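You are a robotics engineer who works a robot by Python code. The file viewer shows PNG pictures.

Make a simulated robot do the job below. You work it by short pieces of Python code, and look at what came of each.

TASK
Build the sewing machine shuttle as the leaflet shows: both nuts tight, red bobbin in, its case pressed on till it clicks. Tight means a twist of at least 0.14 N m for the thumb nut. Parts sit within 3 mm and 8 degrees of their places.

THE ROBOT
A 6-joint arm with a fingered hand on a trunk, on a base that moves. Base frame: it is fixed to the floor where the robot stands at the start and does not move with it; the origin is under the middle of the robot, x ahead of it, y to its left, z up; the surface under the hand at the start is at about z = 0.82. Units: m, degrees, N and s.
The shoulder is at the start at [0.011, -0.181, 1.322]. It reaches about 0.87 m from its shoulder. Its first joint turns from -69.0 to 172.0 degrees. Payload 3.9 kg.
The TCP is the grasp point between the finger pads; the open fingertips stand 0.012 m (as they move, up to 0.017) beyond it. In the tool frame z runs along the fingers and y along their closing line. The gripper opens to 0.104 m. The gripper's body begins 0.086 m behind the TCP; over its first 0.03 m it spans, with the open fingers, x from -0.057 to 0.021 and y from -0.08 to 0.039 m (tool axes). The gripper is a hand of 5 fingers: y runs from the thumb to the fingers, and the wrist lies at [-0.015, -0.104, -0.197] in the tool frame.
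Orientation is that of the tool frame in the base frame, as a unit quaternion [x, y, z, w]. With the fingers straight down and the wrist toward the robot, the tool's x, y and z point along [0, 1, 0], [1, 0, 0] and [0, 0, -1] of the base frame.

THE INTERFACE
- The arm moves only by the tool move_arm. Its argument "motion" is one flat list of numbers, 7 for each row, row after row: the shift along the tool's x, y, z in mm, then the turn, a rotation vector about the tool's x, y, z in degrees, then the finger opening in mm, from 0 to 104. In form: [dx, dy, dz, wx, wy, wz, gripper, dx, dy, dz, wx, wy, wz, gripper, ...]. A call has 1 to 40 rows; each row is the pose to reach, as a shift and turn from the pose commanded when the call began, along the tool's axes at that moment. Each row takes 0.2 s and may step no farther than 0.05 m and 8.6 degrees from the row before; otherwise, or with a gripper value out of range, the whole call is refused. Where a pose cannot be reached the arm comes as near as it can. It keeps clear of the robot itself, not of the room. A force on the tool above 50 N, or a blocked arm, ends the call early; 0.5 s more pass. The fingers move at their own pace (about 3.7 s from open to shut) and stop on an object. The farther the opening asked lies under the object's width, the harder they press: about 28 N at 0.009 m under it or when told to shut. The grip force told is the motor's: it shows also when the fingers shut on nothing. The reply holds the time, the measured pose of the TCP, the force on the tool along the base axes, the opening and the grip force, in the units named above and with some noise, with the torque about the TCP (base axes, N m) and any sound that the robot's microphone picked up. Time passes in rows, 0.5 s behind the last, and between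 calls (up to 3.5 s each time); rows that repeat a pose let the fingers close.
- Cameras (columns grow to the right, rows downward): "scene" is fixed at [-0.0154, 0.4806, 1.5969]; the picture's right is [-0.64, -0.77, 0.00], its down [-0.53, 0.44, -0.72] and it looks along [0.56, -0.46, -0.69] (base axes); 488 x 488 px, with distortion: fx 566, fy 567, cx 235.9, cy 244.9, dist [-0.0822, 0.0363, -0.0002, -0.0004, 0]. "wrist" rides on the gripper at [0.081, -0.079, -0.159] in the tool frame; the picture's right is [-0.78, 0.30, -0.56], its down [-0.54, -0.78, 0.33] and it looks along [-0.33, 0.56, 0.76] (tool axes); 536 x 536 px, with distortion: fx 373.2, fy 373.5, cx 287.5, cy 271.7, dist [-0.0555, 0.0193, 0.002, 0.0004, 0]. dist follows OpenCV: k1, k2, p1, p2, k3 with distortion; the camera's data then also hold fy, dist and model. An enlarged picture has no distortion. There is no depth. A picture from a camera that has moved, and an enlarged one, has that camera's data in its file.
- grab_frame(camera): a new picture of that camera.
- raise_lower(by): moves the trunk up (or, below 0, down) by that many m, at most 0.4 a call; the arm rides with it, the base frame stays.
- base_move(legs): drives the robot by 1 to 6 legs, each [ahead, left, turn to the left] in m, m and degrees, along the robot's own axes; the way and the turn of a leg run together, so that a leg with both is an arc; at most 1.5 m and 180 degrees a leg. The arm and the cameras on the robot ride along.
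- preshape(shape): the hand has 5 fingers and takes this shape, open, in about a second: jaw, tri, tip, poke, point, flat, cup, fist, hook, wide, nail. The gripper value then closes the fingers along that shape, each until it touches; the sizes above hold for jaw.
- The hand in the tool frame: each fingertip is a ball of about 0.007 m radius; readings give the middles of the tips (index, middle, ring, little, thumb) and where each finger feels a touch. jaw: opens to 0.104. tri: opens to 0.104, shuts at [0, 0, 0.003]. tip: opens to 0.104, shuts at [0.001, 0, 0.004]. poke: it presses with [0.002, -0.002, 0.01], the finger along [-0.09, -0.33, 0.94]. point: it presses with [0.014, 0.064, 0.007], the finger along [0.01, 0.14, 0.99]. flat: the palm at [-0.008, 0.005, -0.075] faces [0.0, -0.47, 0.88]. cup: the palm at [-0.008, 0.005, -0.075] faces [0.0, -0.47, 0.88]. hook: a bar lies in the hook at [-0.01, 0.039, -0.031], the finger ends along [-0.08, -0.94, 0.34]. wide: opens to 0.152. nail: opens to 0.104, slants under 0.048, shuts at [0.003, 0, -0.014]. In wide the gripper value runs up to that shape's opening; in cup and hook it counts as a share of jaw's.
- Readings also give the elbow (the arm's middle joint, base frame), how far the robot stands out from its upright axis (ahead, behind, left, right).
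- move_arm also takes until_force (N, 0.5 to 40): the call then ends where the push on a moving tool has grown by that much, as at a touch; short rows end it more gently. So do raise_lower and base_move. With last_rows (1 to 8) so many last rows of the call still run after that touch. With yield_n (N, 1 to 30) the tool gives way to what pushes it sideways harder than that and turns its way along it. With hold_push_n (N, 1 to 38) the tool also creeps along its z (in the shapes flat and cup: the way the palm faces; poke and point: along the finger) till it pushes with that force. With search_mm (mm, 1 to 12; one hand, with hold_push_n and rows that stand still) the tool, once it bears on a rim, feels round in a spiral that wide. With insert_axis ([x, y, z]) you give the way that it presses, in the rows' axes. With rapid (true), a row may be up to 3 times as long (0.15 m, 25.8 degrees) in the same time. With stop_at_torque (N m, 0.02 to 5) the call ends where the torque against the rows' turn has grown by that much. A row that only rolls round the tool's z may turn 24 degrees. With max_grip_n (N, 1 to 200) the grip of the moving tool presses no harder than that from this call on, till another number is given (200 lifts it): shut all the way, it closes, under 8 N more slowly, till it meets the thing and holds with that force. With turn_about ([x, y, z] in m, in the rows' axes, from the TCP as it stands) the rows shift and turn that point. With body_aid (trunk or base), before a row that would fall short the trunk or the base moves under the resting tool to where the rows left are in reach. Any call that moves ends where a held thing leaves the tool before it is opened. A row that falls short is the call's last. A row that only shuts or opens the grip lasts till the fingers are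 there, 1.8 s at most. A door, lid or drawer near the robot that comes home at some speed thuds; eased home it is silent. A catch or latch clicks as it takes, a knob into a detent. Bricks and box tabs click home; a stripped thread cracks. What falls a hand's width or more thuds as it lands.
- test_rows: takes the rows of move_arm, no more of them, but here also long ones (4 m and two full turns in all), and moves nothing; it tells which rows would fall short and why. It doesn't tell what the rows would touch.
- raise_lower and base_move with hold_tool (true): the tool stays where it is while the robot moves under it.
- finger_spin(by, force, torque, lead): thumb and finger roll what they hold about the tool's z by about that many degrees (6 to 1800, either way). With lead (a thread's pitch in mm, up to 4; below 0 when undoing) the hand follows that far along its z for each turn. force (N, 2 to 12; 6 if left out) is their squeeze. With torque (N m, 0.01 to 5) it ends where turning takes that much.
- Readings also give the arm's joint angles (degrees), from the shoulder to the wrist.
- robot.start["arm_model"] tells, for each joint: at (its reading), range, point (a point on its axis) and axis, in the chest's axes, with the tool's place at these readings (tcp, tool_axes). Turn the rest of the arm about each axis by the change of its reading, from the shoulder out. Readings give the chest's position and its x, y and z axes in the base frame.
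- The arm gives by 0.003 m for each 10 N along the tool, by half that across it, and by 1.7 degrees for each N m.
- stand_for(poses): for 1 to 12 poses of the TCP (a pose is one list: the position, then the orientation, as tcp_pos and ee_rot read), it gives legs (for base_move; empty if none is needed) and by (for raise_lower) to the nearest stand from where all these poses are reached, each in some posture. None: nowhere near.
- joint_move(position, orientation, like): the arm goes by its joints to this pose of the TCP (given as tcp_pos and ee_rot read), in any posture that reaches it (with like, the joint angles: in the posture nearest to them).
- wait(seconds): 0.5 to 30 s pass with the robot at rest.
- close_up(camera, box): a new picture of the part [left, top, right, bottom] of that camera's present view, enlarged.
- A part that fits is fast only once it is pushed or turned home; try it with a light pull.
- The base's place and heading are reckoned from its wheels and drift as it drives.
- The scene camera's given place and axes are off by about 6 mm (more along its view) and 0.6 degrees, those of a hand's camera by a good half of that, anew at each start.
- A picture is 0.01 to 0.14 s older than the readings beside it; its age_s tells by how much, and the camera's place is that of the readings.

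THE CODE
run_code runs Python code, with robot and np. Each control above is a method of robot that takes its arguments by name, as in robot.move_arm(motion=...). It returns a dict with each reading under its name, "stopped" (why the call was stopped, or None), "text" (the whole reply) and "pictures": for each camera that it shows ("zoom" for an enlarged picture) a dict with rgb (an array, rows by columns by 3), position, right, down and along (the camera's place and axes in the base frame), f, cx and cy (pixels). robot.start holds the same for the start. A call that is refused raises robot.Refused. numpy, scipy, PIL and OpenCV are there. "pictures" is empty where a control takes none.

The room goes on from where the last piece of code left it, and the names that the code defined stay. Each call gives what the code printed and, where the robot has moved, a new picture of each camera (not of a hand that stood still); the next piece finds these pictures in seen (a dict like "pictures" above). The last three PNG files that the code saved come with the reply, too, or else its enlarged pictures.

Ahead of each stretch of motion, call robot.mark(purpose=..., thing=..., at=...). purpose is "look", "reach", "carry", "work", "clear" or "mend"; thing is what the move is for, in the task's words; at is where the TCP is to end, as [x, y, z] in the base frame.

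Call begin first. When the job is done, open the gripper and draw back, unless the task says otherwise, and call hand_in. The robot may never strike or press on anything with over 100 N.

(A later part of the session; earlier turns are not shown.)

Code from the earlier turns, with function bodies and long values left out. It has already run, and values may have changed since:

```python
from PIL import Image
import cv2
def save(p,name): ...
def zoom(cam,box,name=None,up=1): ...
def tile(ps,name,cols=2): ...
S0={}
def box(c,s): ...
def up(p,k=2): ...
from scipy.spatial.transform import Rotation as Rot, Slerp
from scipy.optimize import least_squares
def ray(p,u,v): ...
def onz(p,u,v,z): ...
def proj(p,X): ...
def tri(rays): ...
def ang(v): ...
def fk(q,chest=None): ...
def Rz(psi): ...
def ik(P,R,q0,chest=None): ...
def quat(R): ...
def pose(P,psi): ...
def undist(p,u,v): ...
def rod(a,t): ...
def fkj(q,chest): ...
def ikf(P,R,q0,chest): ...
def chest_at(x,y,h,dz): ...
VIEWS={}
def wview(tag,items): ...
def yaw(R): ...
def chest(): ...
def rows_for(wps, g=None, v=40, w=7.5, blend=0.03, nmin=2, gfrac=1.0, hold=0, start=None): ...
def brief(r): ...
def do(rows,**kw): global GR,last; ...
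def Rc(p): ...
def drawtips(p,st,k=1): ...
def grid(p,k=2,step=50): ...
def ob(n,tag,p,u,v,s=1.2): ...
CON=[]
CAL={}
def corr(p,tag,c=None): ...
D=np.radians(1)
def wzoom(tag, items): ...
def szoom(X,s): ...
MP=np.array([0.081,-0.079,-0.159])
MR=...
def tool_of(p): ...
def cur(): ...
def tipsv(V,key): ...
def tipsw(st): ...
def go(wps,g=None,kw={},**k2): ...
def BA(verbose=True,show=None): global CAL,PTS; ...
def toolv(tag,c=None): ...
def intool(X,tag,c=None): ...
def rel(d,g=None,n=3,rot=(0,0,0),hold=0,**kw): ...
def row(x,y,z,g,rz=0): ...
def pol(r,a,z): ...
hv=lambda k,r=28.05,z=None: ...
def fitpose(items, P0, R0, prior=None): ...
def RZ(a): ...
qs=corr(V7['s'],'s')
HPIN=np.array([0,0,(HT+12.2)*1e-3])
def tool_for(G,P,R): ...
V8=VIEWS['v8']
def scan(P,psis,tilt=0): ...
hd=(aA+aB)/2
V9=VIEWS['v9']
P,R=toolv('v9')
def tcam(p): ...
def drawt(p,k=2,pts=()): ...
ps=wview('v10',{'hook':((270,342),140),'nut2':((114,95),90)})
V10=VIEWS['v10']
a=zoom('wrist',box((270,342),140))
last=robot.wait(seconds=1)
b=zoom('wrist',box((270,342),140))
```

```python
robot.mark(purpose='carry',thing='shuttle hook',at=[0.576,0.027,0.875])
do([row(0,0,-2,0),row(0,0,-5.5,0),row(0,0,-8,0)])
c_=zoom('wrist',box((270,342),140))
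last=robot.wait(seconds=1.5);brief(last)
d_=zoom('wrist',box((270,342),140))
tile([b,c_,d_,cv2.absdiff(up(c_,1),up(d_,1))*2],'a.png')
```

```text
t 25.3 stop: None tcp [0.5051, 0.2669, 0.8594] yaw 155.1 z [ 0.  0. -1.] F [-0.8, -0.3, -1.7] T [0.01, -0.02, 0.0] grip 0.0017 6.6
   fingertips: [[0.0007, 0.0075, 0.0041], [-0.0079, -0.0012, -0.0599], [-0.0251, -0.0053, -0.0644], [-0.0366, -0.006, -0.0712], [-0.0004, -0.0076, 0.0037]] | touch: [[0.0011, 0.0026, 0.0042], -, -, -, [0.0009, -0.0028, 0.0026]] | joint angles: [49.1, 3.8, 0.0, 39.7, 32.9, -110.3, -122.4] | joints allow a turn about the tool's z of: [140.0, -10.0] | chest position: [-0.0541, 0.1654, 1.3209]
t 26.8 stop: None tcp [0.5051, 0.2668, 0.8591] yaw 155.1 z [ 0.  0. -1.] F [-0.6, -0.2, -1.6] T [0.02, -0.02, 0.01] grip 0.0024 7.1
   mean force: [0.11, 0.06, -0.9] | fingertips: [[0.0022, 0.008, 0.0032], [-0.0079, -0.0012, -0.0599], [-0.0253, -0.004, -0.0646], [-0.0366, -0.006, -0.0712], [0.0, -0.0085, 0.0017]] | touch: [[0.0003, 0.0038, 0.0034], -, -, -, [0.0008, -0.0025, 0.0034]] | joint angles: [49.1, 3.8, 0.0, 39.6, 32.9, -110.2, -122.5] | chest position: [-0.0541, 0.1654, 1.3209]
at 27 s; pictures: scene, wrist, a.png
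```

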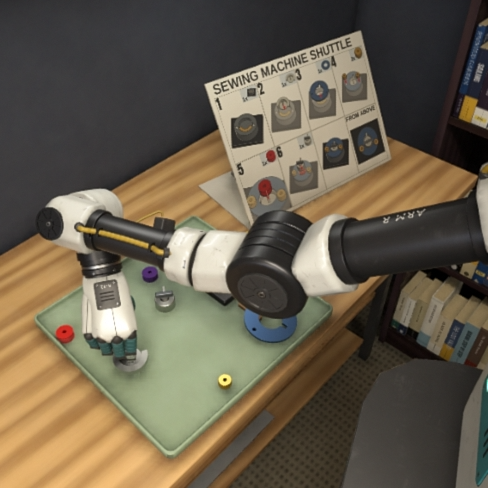

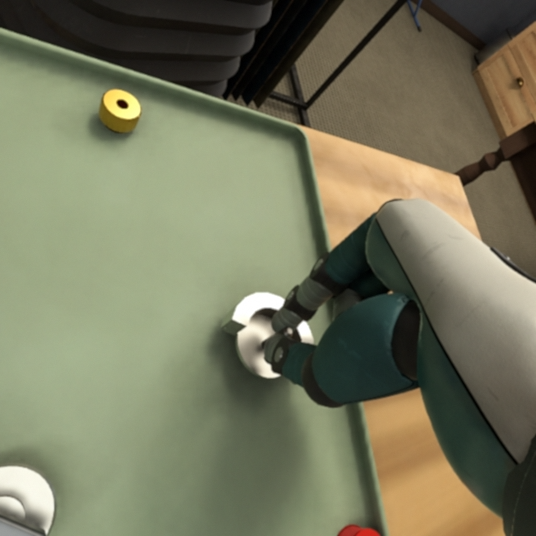

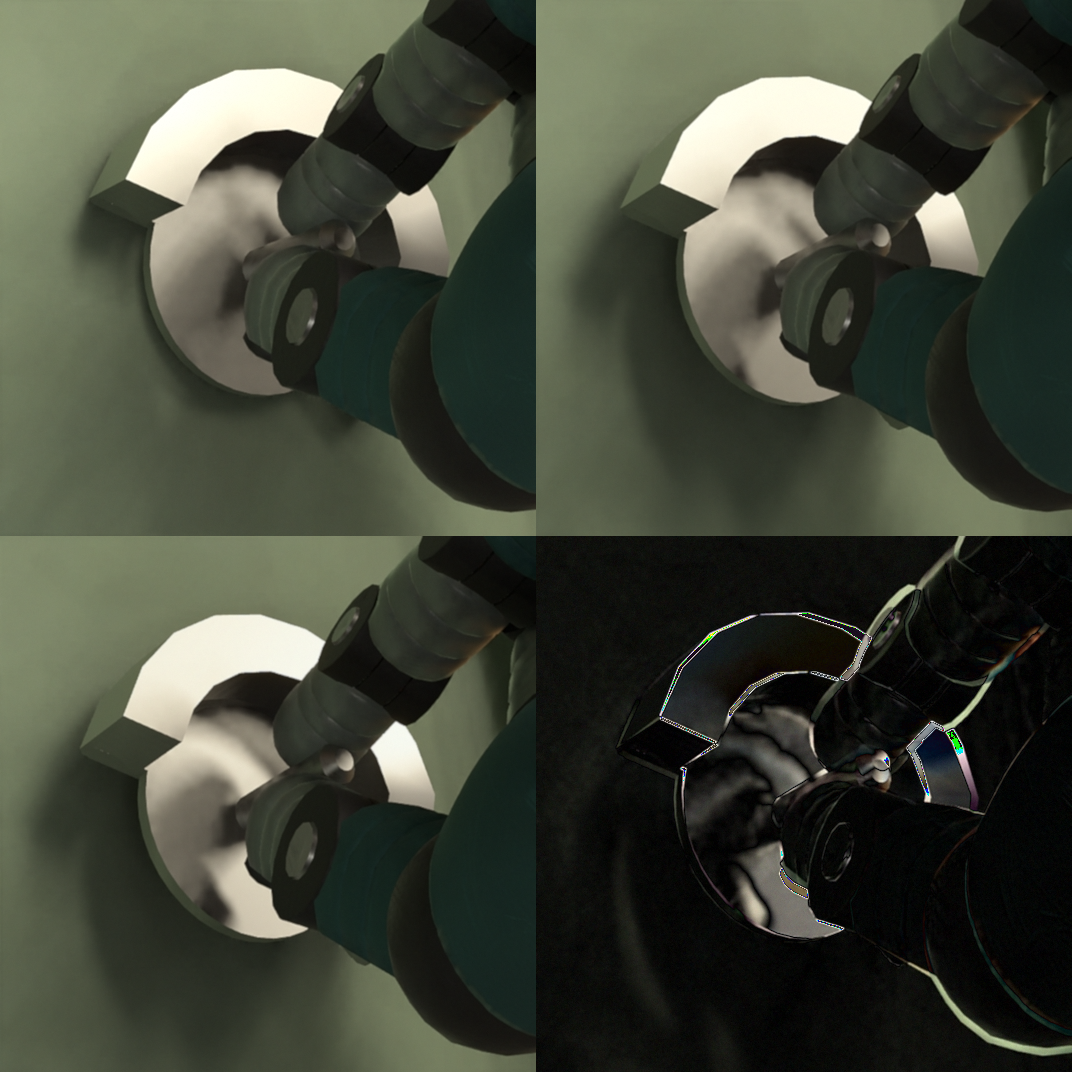

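```python
last=robot.wait(seconds=1.0);brief(last)
e_=zoom('wrist',box((270,342),140))
last=robot.wait(seconds=1.0);brief(last)
f_=zoom('wrist',box((270,342),140))
tile([d_,e_,f_,cv2.absdiff(up(e_,1),up(f_,1))],'a.png')
sf=szoom(PTS['h3'],60);Image.fromarray(up(sf)).save('c.png')
```

```text
t 27.8 stop: None tcp [0.505, 0.2668, 0.8591] yaw 155.1 z [ 0.  0. -1.] F [-0.2, 0.4, -1.1] T [0.01, -0.01, 0.0] grip 0.0024 6.7
   mean force: [-0.12, 0.11, -1.16] | fingertips: [[0.0022, 0.008, 0.0032], [-0.0079, -0.0012, -0.0599], [-0.0253, -0.004, -0.0646], [-0.0366, -0.006, -0.0712], [0.0, -0.0085, 0.0017]] | touch: [[0.0008, 0.0044, 0.0046], -, -, -, [0.0, -0.0028, 0.0028]] | joint angles: [49.1, 3.8, 0.0, 39.6, 32.9, -110.2, -122.5] | chest position: [-0.0541, 0.1654, 1.3209]
t 28.8 stop: None tcp [0.505, 0.2668, 0.8591] yaw 155.1 z [ 0.  0. -1.] F [0.6, 0.7, -1.5] T [-0.01, 0.02, -0.01] grip 0.0033 6.7
   mean force: [-0.24, -0.11, -0.64] | fingertips: [[0.0018, 0.0077, 0.0039], [-0.0079, -0.0012, -0.0599], [-0.0253, -0.004, -0.0646], [-0.0366, -0.006, -0.0712], [0.0009, -0.0086, 0.0015]] | touch: [[0.0013, 0.0027, 0.003], -, -, -, [0.0011, -0.0033, 0.0036]] | joint angles: [49.1, 3.8, 0.0, 39.6, 32.9, -110.2, -122.5] | chest position: [-0.0541, 0.1654, 1.3209]
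at 29 s; pictures: scene, wrist, a.png, c.png
```

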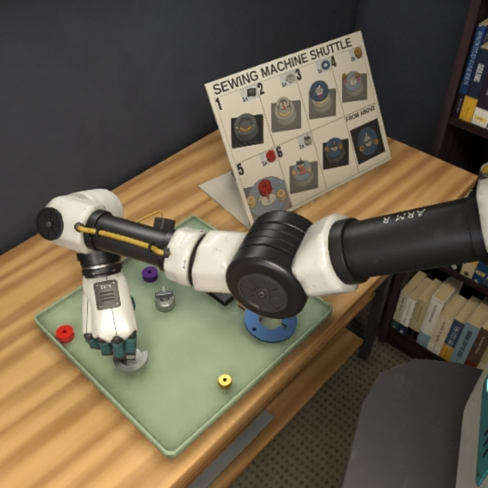

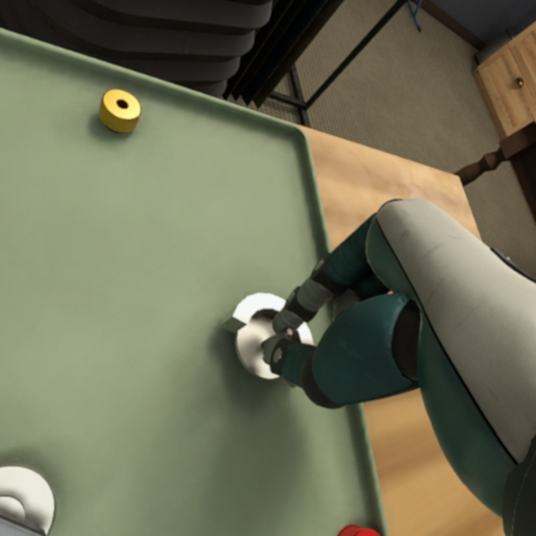

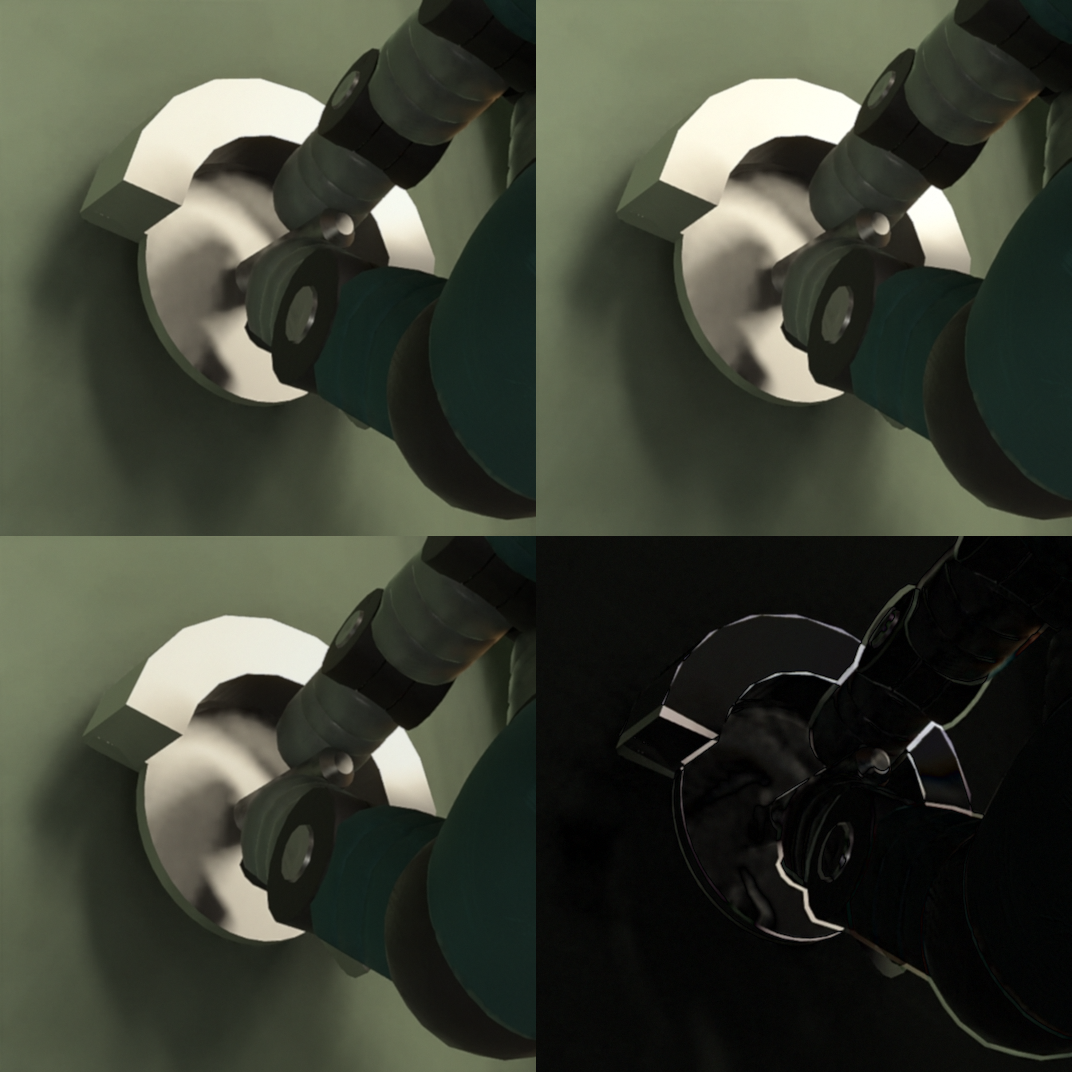

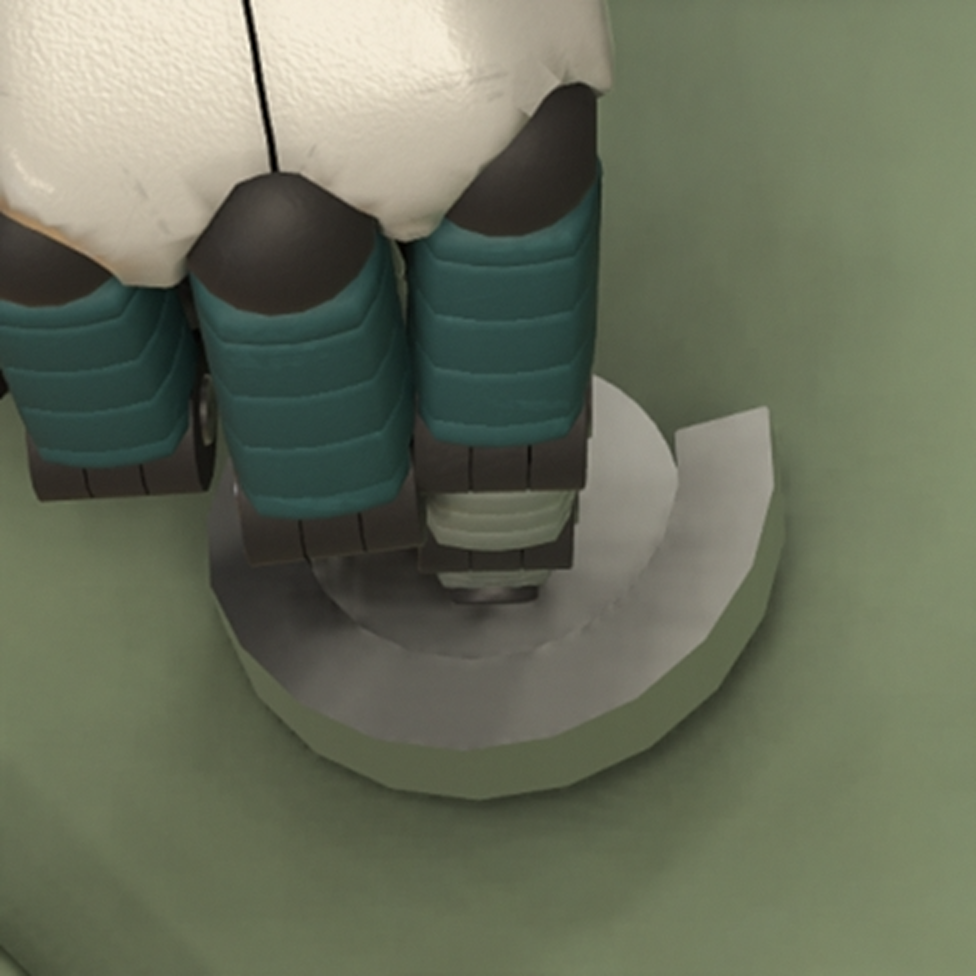

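```python
from scipy.ndimage import map_coordinates, gaussian_filter
def seg(a,b,n=6):
    t=(np.arange(n)+.5)/n*.8+.1;a=np.array(a);b=np.array(b)
    return a+t[:,None]*(b-a),np.tile((b-a)/np.linalg.norm(b-a),(n,1))
def arc(r,z,a0=0,a1=360,n=None,c=(0,0)):
    n=n or max(8,int(abs(a1-a0)/360*min(120,max(24,r*5))));a=(a0+(np.arange(n)+.5)/n*(a1-a0))*D
    return np.stack([c[0]+r*np.cos(a),c[1]+r*np.sin(a),0*a+z],1)*1e-3,np.stack([-np.sin(a),np.cos(a),0*a],1)
def cat(l): return np.vstack([x[0] for x in l]),np.vstack([x[1] for x in l])
def edgefit(views,P0,R0,free=(0,1,2,3,4,5),ws=(8,5,3,2),thr=2.0,prior=None,name=None,k=2,par=(),soff=None):
    # views: list of (picture, model or function of par -> model)
    ims=[gaussian_filter(np.sqrt(np.asarray(p['rgb'],float)*255),(0.8,0.8,0)) for p,_ in views]
    free=list(free);npar=len(par);x=np.r_[np.zeros(len(free)),par,np.zeros(3 if soff else 0)]
    def pose_(x):
        y=np.zeros(6);y[free]=x[:len(free)];return P0+y[:3]*1e-3,Rot.from_rotvec(y[3:]*D).as_matrix()@R0
    def mod(m,x): return m(*x[len(free):len(free)+npar]) if callable(m) else m
    def so(p,x): return x[-3:]*1e-3 if soff and p['position'][2]>1.5 else 0
    for w in ws:
        P,R=pose_(x);M=[]
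        for (p,m),im in zip(views,ims):
            X,T=mod(m,x);uv=proj(p,P+X@R.T+so(p,x));t=proj(p,P+(X+T*1e-4)@R.T+so(p,x))-uv;t/=np.linalg.norm(t,axis=1)[:,None];nr=np.stack([-t[:,1],t[:,0]],1)
            s=np.arange(-w-1,w+1.01,.25);S=uv[:,None]+s[None,:,None]*nr[:,None]
            I=sum(np.stack([map_coordinates(im[...,c],[S[...,1]+o*t[:,1:2],S[...,0]+o*t[:,0:1]],order=1,mode='nearest') for c in range(3)],-1) for o in(-1.5,0,1.5))/3
            g=np.linalg.norm(I[:,8:]-I[:,:-8],axis=-1)/2;s2=s[4:-4];j=(g*np.exp(-.5*(s2/w/1.2)**2)).argmax(1)
            ok=(g[np.arange(len(j)),j]>thr)&(j>0)&(j<len(s2)-1)&(uv.min(1)>3)&(uv.max(1)<im.shape[0]-4)
            M.append((uv+s2[j][:,None]*nr,nr,ok))
        def f(x):
            P,R=pose_(x)
            r=[((proj(p,P+mod(m,x)[0]@R.T+so(p,x))-e)*nr).sum(1)[ok] for (p,m),(e,nr,ok) in zip(views,M)]
            if prior: r.append(np.ravel(prior(P,R)))
            if soff: r.append(x[-3:]/soff)
            return np.concatenate(r)
        sol=least_squares(f,x,loss='cauchy',f_scale=max(.6,w/4));x=sol.x
    P,R=pose_(x)
    print('  edgefit n',len(sol.fun),'/',sum(len(m[2]) for m in M),'med',np.median(np.abs(sol.fun)).round(2),'par',x[len(free):].round(2))
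    if name:
        out=[]
        for (p,m),(e,nr,ok) in zip(views,M):
            im=up(p,k).copy()
            for uv,o in zip(proj(p,P+mod(m,x)[0]@R.T+so(p,x)),ok): cv2.circle(im,(int(round((uv[0]+.5)*k-.5)),int(round((uv[1]+.5)*k-.5))),1,(255,0,0) if o else (0,255,255),-1)
            out.append(im)
        tile(out,name,cols=min(2,len(out)))
    edgefit.par=x[len(free):]
    return P,R
def hookmodel(outer=(8,12),inner=(8,12),extra=True):
    l=[seg(hv(k),hv(k+1)) for k in range(*outer)]+[seg(hv(k,19),hv(k+1,19),4) for k in range(*inner)]
    if extra: l+=[seg(hv(12),hv(12,19),10),seg(hv(12),hv(12,z=0)),seg(hv(12,19),hv(12,19,2)),arc(19,2,110,225),seg(hv(3),hv(4)),seg(hv(3,19),hv(4,19),4),seg(hv(3),hv(2),4)]
    return cat(l)
q=tcam(f_)
pts=[(hv(12),(127.5,170)),(hv(12,19),(184,199)),(hv(12,z=0),(84,202)),(hv(11),(154,123)),(hv(9),(228,80)),(hv(8),(270,82)),(HPIN,(345.5,230))]
Pt,Rt=cur()
Ph,Rh=fitpose([(q,m,np.array(uv),1.5) for m,uv in pts],np.array([0,0,.021]),Rt.T@RZ(146))
Ph,Rh=edgefit([(q,hookmodel())],Ph,Rh,name='a.png',prior=lambda P,R:(proj(q,P+R@HPIN)[0]-[345.5,230]))
print(Ph,Ph+Rh@HPIN,Rh[:,2],'tilt',np.degrees(np.arccos(-Rh[2,2])),'dir',ang((Rt@Rh)[:,0]));G=(Ph,Rh)
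print('lowest',min((Pt+Rt@(Ph+Rh@hv(k,z=0)))[2] for k in range(13)))
q=tcam(b);P_,R_=edgefit([(q,hookmodel())],np.array([0.0003,0,.0205]),Rt.T@RZ(146),name='b.png');print(P_,R_[:,2],ang((Rt@R_)[:,0]))
```

```text
fit res 1.7 rms 0.67 scene off [0. 0. 0.]
  edgefit n 92 / 106 med 0.32 par []
[ 0.0035 -0.0066  0.0142] [ 0.0023 -0.0016 -0.0091] [-0.0509  0.2065 -0.9771] tilt 12.277610149303776 dir 141.79296670631015
lowest 0.8372820182153213
  edgefit n 82 / 106 med 0.34 par []
[-0.0013  0.002   0.0233] [ 0.022   0.0082 -0.9997] 146.79667606119165
at 29 s; pictures: a.png, b.png
```

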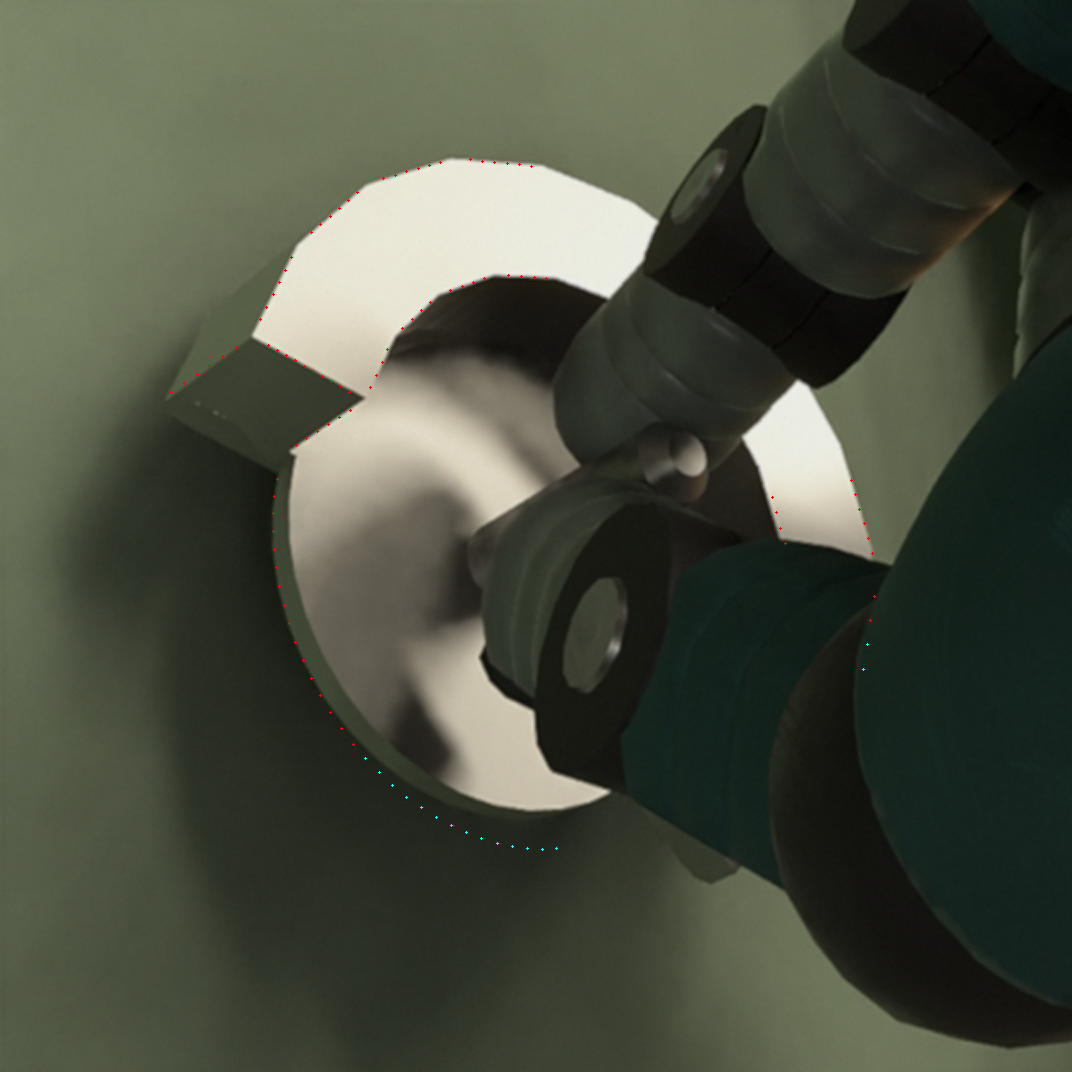

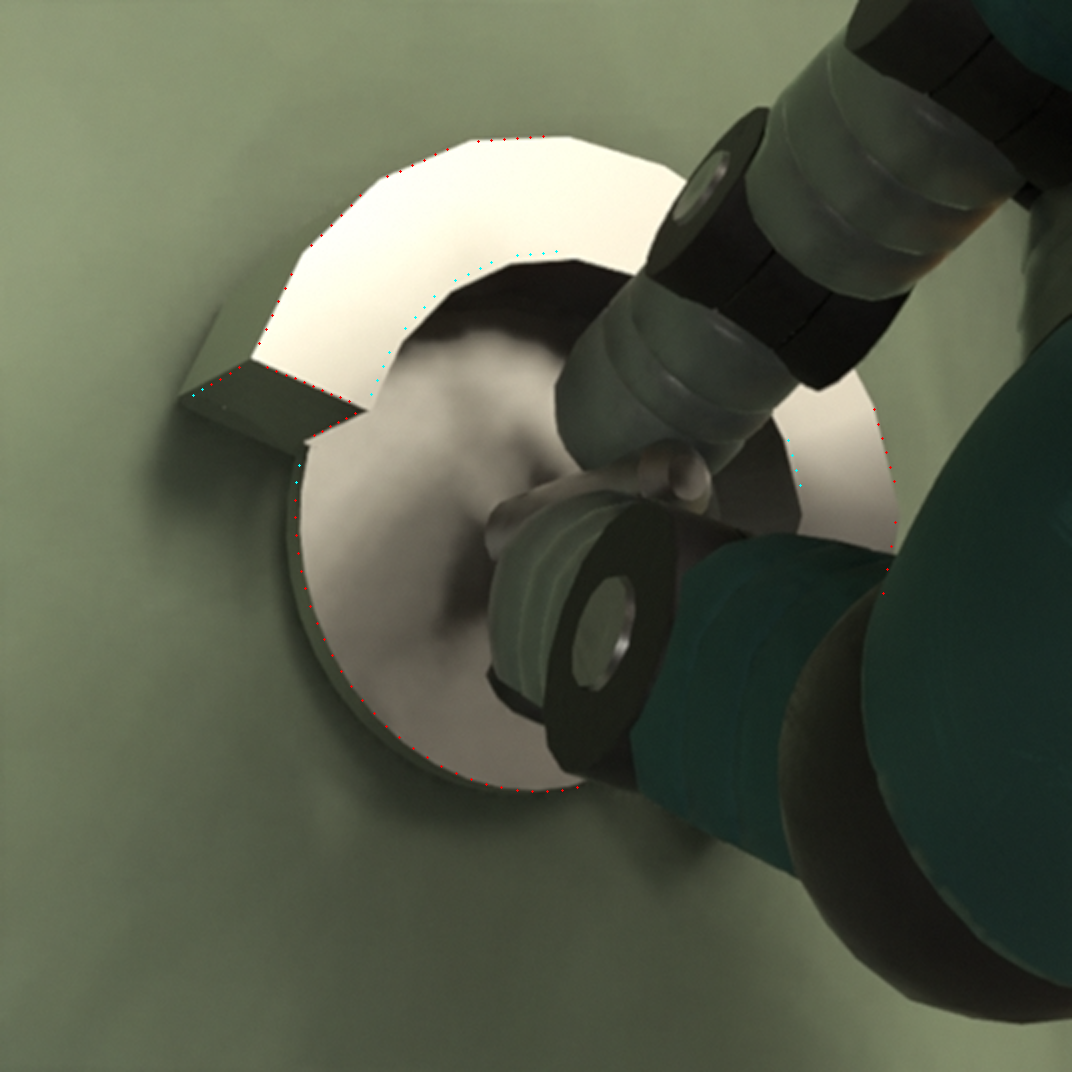

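```python
def hookm(ri,rd,zd,outer=(7,12),inner=(8,12)):
    l=[seg(hv(k),hv(k+1)) for k in range(*outer)]+[seg(hv(k,ri),hv(k+1,ri),4) for k in range(*inner)]
    l+=[seg(hv(12),hv(12,ri),10),seg(hv(12),hv(12,z=0)),seg(hv(12,ri),hv(12,ri,2)),arc(rd,zd,110,235),seg(hv(3),hv(4)),seg(hv(3,ri),hv(4,ri),4)]
    return cat(l)
q=corr(V9['hook'],'v9');print(np.linalg.norm((PTS['h3Bi']-PTS['h3'])[:2]))
edgefit([(q,hookm)],PTS['h3']-HPIN,RZ(hd),free=(5,),par=(18.3,18.3,2),ws=(10,6,3,2));HP=edgefit.par.copy()
HM=hookm(*HP)
q=tcam(b);P_,R_=edgefit([(q,HM)],np.array([0.0003,0,.0205]),Rt.T@RZ(146));print(P_,R_[:,2],ang((Rt@R_)[:,0]))
q=tcam(f_)
pts=[(hv(12),(126,168)),(hv(12,HP[0]),(183,199)),(hv(12,z=0),(82,200)),(hv(11),(148,123)),(hv(10),(183,92)),(hv(9),(226,79)),(hv(8),(271,83)),(hv(7),(316,102)),(hv(4),(419,222)),(HPIN,(344,228))]
Ph,Rh=fitpose([(q,m,np.array(uv),1.5) for m,uv in pts],np.array([0,0,.021]),Rt.T@RZ(146))
Ph,Rh=edgefit([(q,HM)],Ph,Rh,name='a.png',prior=lambda P,R:(proj(q,P+R@HPIN)[0]-[344,228]))
print(Ph,Ph+Rh@HPIN,Rh[:,2],'tilt',np.degrees(np.arccos(-Rh[2,2])),'dir',ang((Rt@Rh)[:,0]));G=(Ph,Rh)
print('lowest',min((Pt+Rt@(Ph+Rh@hv(k,z=0)))[2] for k in range(13)))
qs=corr(S0['race'],'s')
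for z in (0.862,0.865,0.868):
    c=onz(qs,246,201,z)
    c,_=edgefit([(qs,lambda a,b_:cat([arc(a,0,60,220),arc(b_,0,-130,50)]))],c,np.eye(3),free=(0,1),par=(29.3,45.5),name='b.png');print(c)
print(PTS['drvAo'],PTS['studA'])
```

```text
0.01873805125586807
Traceback (most recent call last):
  File "code41", line 7, in <module>
    edgefit([(q,hookm)],PTS['h3']-HPIN,RZ(hd),free=(5,),par=(18.3,18.3,2),ws=(10,6,3,2));HP=edgefit.par.copy()
    ~~~~~~~^^^^^^^^^^^^^^^^^^^^^^^^^^^^^^^^^^^^^^^^^^^^^^^^^^^^^^^^^^^^^^^^^^^^^^^^^^^^^
  File "code40", line 33, in edgefit
    sol=least_squares(f,x,loss='cauchy',f_scale=max(.6,w/4));x=sol.x
  File "code40", line 29, in f
    r=[((proj(p,P+mod(m,x)[0]@R.T+so(p,x))-e)*nr).sum(1)[ok] for (p,m),(e,nr,ok) in zip(views,M)]
         ~~~~~~~~~~~~~~~~~~~~~~~~~~~~~~~~~^~
ValueError: operands could not be broadcast together with shapes (90,2) (109,2)
at 29 s; pictures: none, as the robot has not moved
```

```python
def arc(r,z,a0=0,a1=360,n=None,c=(0,0)):
    n=n or max(8,int(abs(a1-a0)/5));a=(a0+(np.arange(n)+.5)/n*(a1-a0))*D
    return np.stack([c[0]+r*np.cos(a),c[1]+r*np.sin(a),0*a+z],1)*1e-3,np.stack([-np.sin(a),np.cos(a),0*a],1)
q=corr(V9['hook'],'v9')
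edgefit([(q,hookm)],PTS['h3']-HPIN,RZ(hd),free=(5,),par=(18.5,18.5,2),ws=(10,6,3,2),name='c.png');HP=edgefit.par.copy()
HM=hookm(*HP)
q=tcam(b);P_,R_=edgefit([(q,HM)],np.array([0.0003,0,.0205]),Rt.T@RZ(146));print(P_,R_[:,2],ang((Rt@R_)[:,0]))
q=tcam(f_)
pts=[(hv(12),(126,168)),(hv(12,HP[0]),(183,199)),(hv(12,z=0),(82,200)),(hv(11),(148,123)),(hv(10),(183,92)),(hv(9),(226,79)),(hv(8),(271,83)),(hv(7),(316,102)),(hv(4),(419,222)),(HPIN,(344,228))]
Ph,Rh=fitpose([(q,m,np.array(uv),1.5) for m,uv in pts],np.array([0,0,.021]),Rt.T@RZ(146))
Ph,Rh=edgefit([(q,HM)],Ph,Rh,name='a.png',prior=lambda P,R:(proj(q,P+R@HPIN)[0]-[344,228]))
print(Ph,Ph+Rh@HPIN,Rh[:,2],'tilt',np.degrees(np.arccos(-Rh[2,2])),'dir',ang((Rt@Rh)[:,0]));G=(Ph,Rh)
print('lowest',min((Pt+Rt@(Ph+Rh@hv(k,z=0)))[2] for k in range(13)))
qs=corr(S0['race'],'s')
for z in (0.862,0.865,0.868):
    c=onz(qs,246,201,z)
    c,_=edgefit([(qs,lambda a,b_:cat([arc(a,0,60,220),arc(b_,0,-130,50)]))],c,np.eye(3),free=(0,1),par=(29.3,45.5),name='b.png');print(c)
print(PTS['drvAo'],PTS['studA'])
```

```text
edgefit n 103 / 103 med 0.25 par [18.69 17.87  1.46]
  edgefit n 103 / 103 med 0.23 par []
[ 0.0003 -0.0002  0.0201] [-0.0059  0.0029 -1.    ] 145.7818314011647
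  fit res 0.6 rms 0.26 scene off [0. 0. 0.]
  edgefit n 105 / 103 med 0.25 par []
[ 0.0012 -0.003   0.0199] [ 0.0007  0.0016 -0.0036] [-0.0203  0.1936 -0.9809] tilt 11.223426530425026 dir 142.39152338981705
lowest 0.8322047616827957
  edgefit n 67 / 68 med 0.26 par [29.15 45.74]
[0.5785 0.0252 0.862 ]
  edgefit n 67 / 68 med 0.28 par [29.04 45.56]
[0.5761 0.0271 0.865 ]
  edgefit n 67 / 68 med 0.27 par [28.91 45.37]
[0.5736 0.029  0.868 ]
[0.6031 0.021  0.8651] [0.6111 0.0192 0.879 ]
at 29 s; pictures: c.png, a.png, b.png
```

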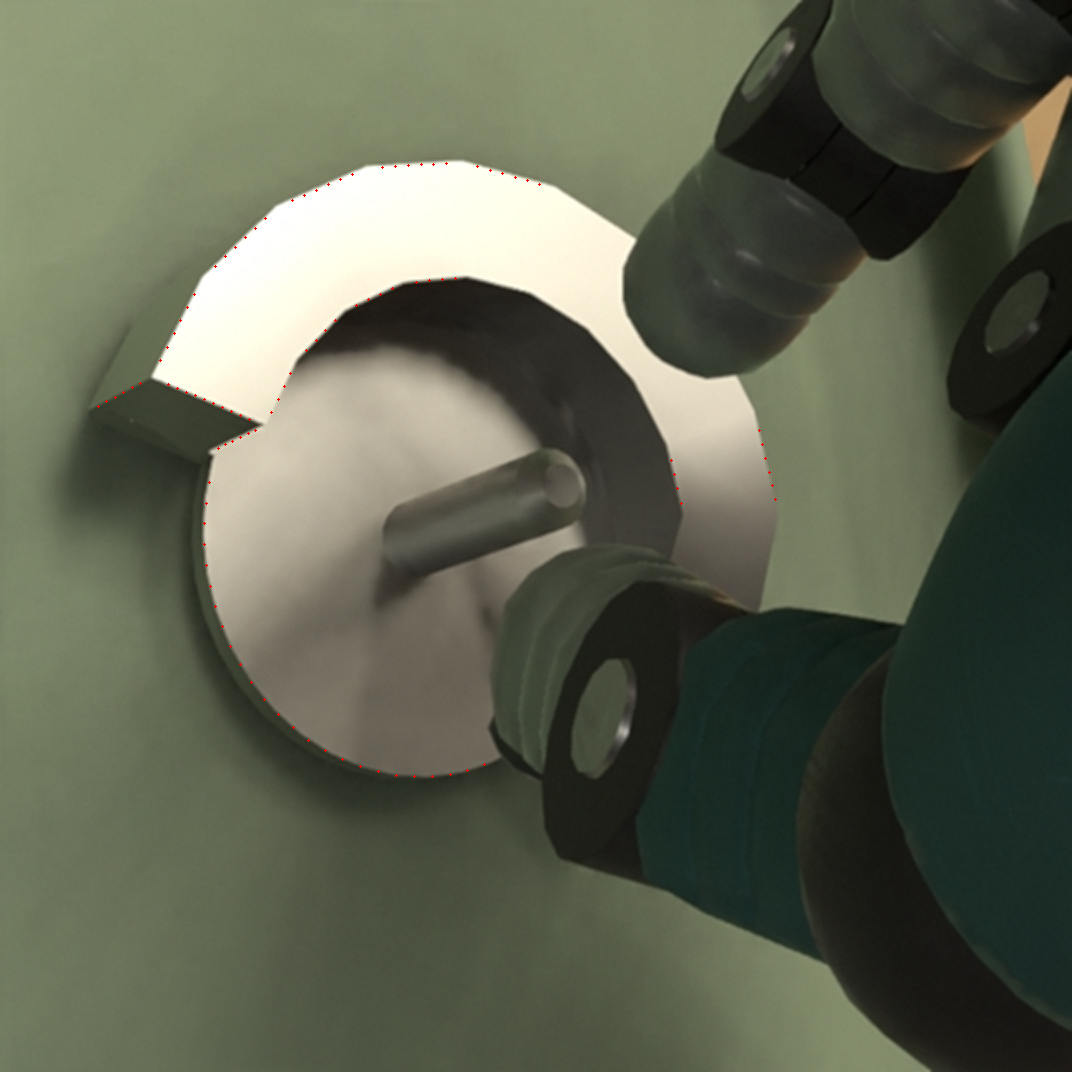

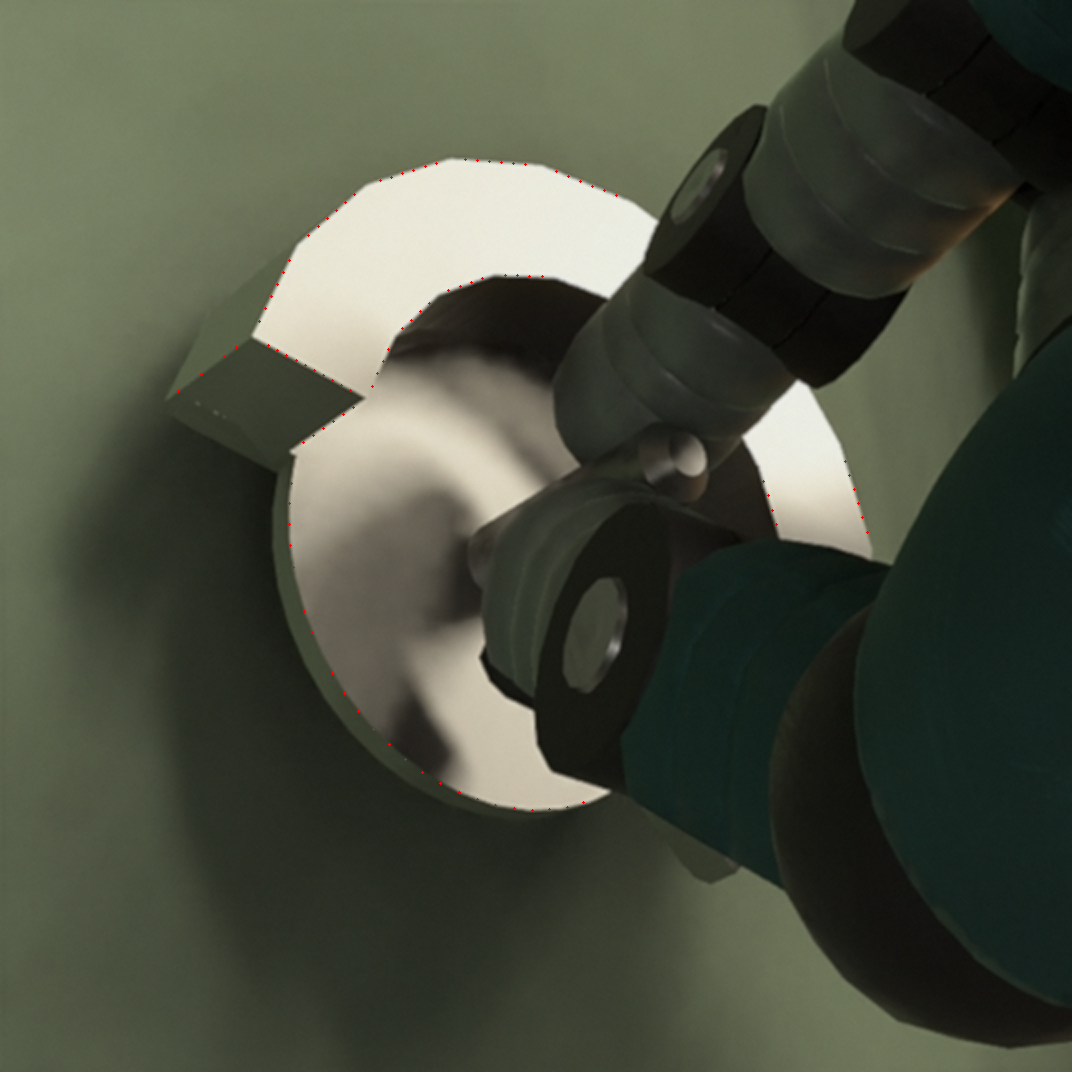

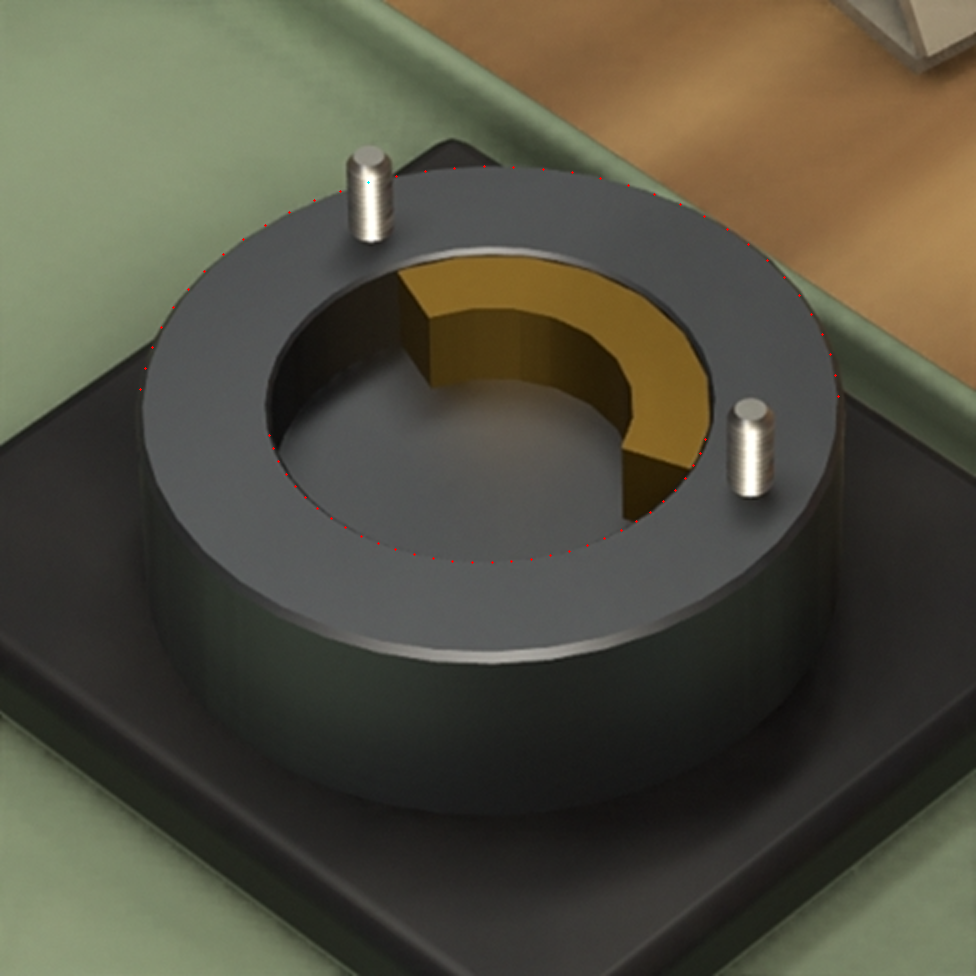

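```python
RC=np.array([.5761,.0271,.865]);RD=97.3
T=tool_for(G,RC+[0,0,.02],RZ(RD));print(T,yaw(T[1]))
Pt,Rt=cur()
Rm=Slerp([0,1],Rot.from_matrix([Rt,T[1]]))(0.42).as_matrix()
wps=[(Pt+[.012,-.05,.052],Rm),T]
rows,mm=rows_for(wps,v=25,w=5,blend=0.03);tr=robot.test_rows(motion=[float(x) for r_ in rows for x in r_])['text'];print(mm,tr)
assert tr.startswith('every row')
go(wps,v=25,w=5,blend=0.03)
ps=wview('v11',{'hook':((270,342),140),'race':((245,348),220)});V11=VIEWS['v11'];V11['s']=szoom(RC+[0,0,.01],70)
Image.fromarray(up(ps[1])).save('a.png');Image.fromarray(up(V11['s'])).save('c.png')
```

```text
(array([0.5771, 0.0265, 0.9051]), array([[-0.9407, -0.336 , -0.0468],
       [-0.3387,  0.9217,  0.1889],
       [-0.0203,  0.1936, -0.9809]])) 110.02914245902039
0.10636837981350311 every row is in reach
fingertips at the last pose, as now bent (base frame): [[0.572, 0.034, 0.903], [0.587, 0.016, 0.963], [0.604, 0.019, 0.969], [0.616, 0.02, 0.975], [0.578, 0.019, 0.902]]
rows 14 margin 0.1
Traceback (most recent call last):
  File "code43", line 9, in <module>
    go(wps,v=25,w=5,blend=0.03)
    ~~^^^^^^^^^^^^^^^^^^^^^^^^^
  File "code21", line 22, in go
    assert mm>1
           ^^^^
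AssertionError
at 29 s; pictures: scene, wrist
```

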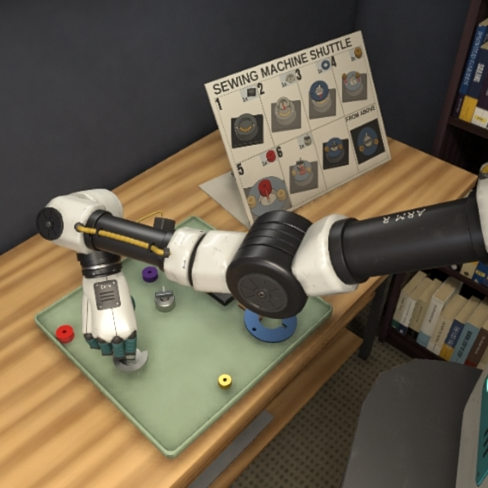

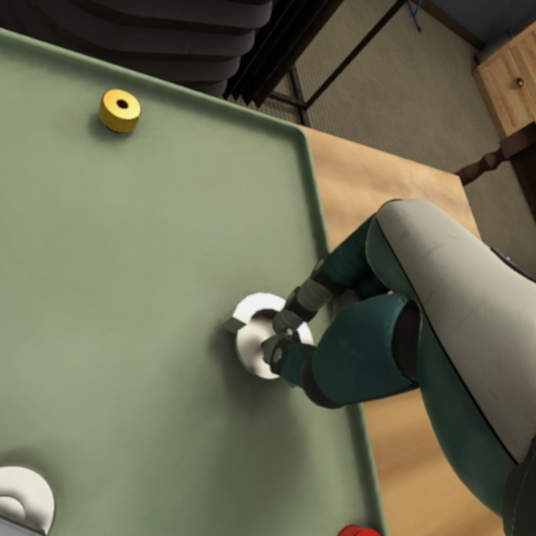

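```python
wps=[(Pt+[.006,-.055,.05],Rz(125)@Rot.from_euler('x',-3,degrees=True).as_matrix()),T]
rows,mm=rows_for(wps,v=25,w=6,blend=0.03);tr=robot.test_rows(motion=[float(x) for r_ in rows for x in r_])['text'];print(mm,tr,wps[0][1][:,2])
assert tr.startswith('every row')
go(wps,v=25,w=6,blend=0.03)
ps=wview('v11',{'hook':((270,342),140),'race':((245,348),220)});V11=VIEWS['v11'];V11['s']=szoom(RC+[0,0,.01],70)
Image.fromarray(up(ps[1])).save('a.png');Image.fromarray(up(V11['s'])).save('c.png')
```

```text
1.859914196285672 every row is in reach
fingertips at the last pose, as now bent (base frame): [[0.572, 0.034, 0.903], [0.587, 0.016, 0.963], [0.604, 0.019, 0.969], [0.616, 0.02, 0.975], [0.578, 0.019, 0.902]] [-0.03    0.0429 -0.9986]
rows 16 margin 1.9
t 33.0 stop: None tcp [0.5778, 0.0265, 0.9044] yaw 110.0 z [-0.047  0.186 -0.981] F [0.5, -0.6, -0.2] T [0.01, -0.01, 0.0] grip 0.0033 7.0
   fingertips: [[0.0018, 0.0077, 0.0039], [-0.0079, -0.0012, -0.0599], [-0.0253, -0.004, -0.0646], [-0.0366, -0.006, -0.0712], [-0.0009, -0.0076, 0.0017]] | touch: [[0.0007, 0.0038, 0.0032], -, -, -, [0.0006, -0.0029, 0.003]] | joint angles: [34.6, 41.2, 0.0, 52.0, 80.6, -101.6, -97.3] | joints allow a turn about the tool's z of: [200.0, -10.0] | chest position: [-0.0534, 0.1614, 1.3217]
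   cam-tcp [0.5767 0.0281 0.9042] err mm [-0.3  1.6 -0.9] yaw 110.04 z [-0.047   0.1869 -0.9813]
at 33 s; pictures: scene, wrist, a.png, c.png
```

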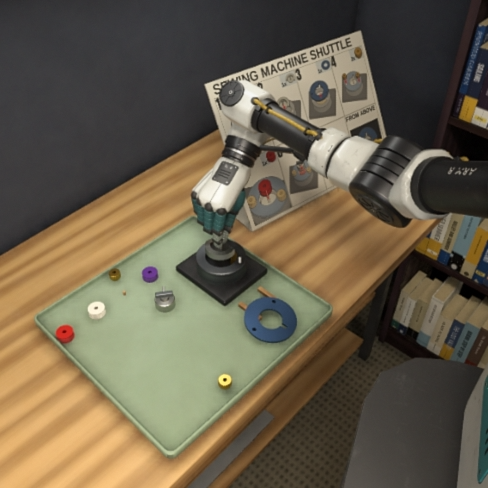

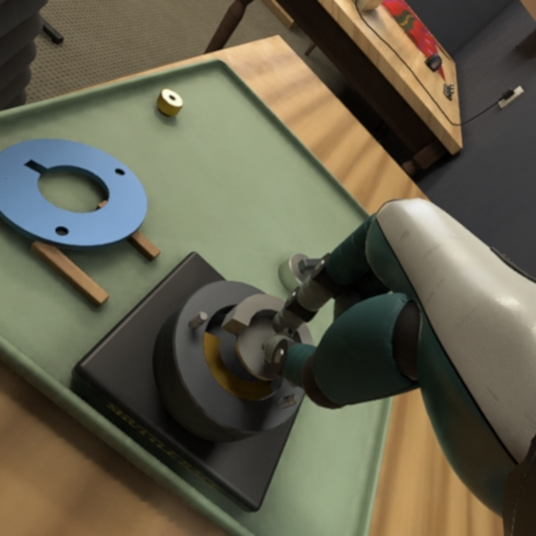

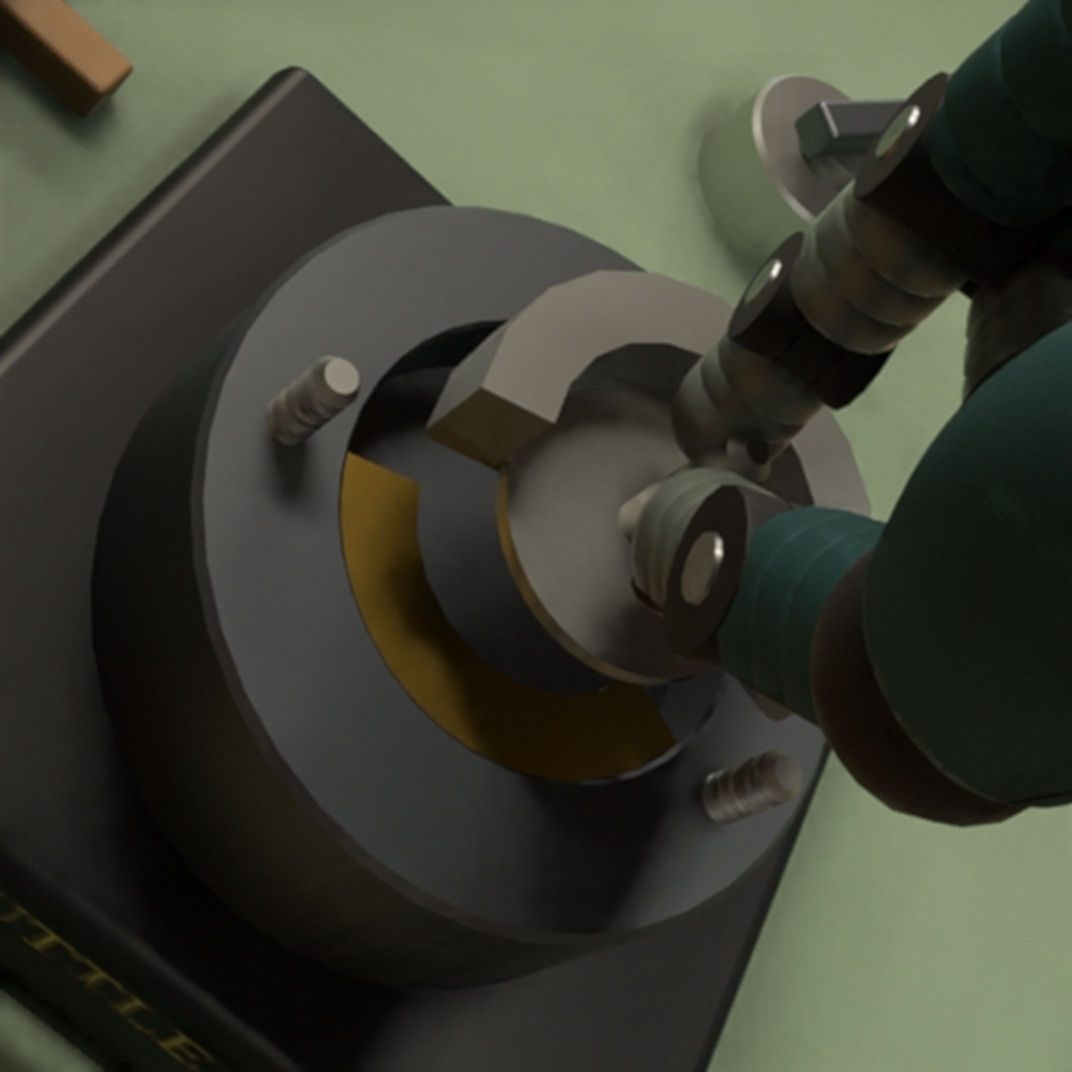

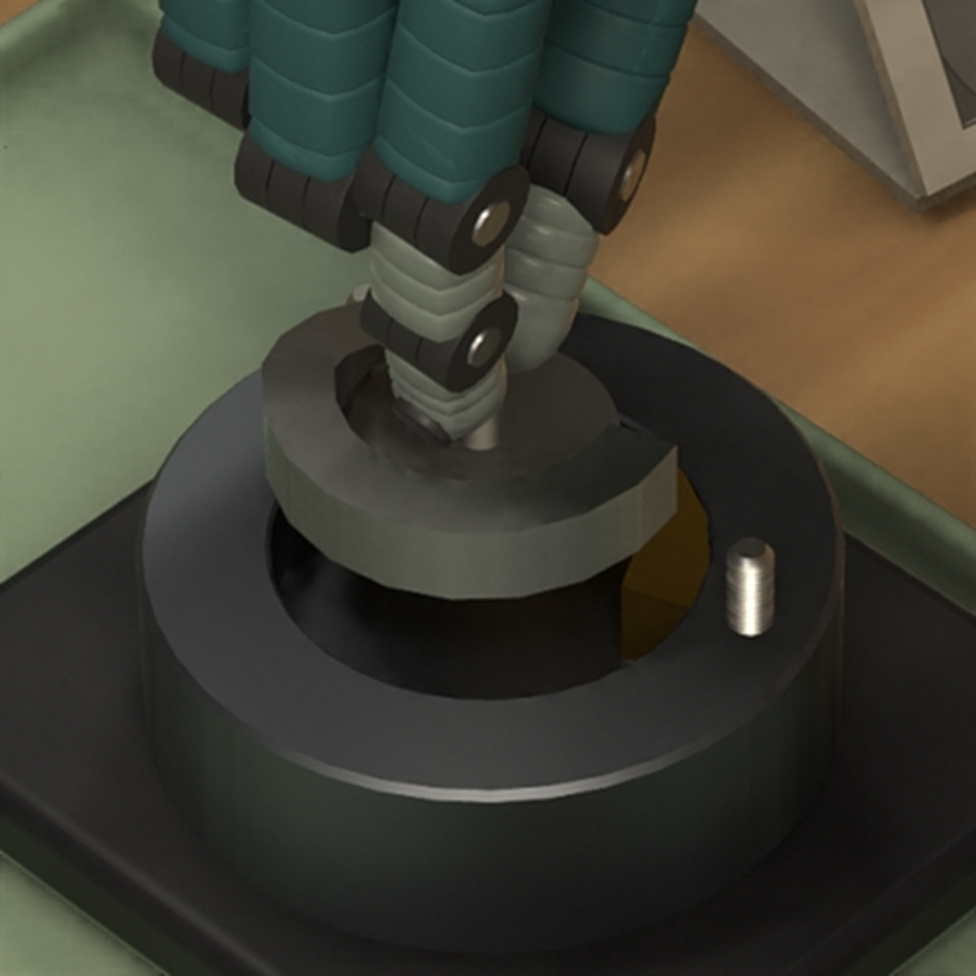

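```python
ps=wview('v11',{'ring':((80,192),160),'nut2':((170,102),70),'sB':((205,328),60),'sA':((278,398),60)})
def bright(p,g=0.6): return (255*(np.asarray(p['rgb'])/255.)**g).astype(np.uint8)
tile([ps[0],ps[1],bright(ps[2]),bright(ps[3])],'a.png')
Image.fromarray(up(S0['ring'])).save('b.png')
```

```text
at 33 s; pictures: a.png, b.png
```

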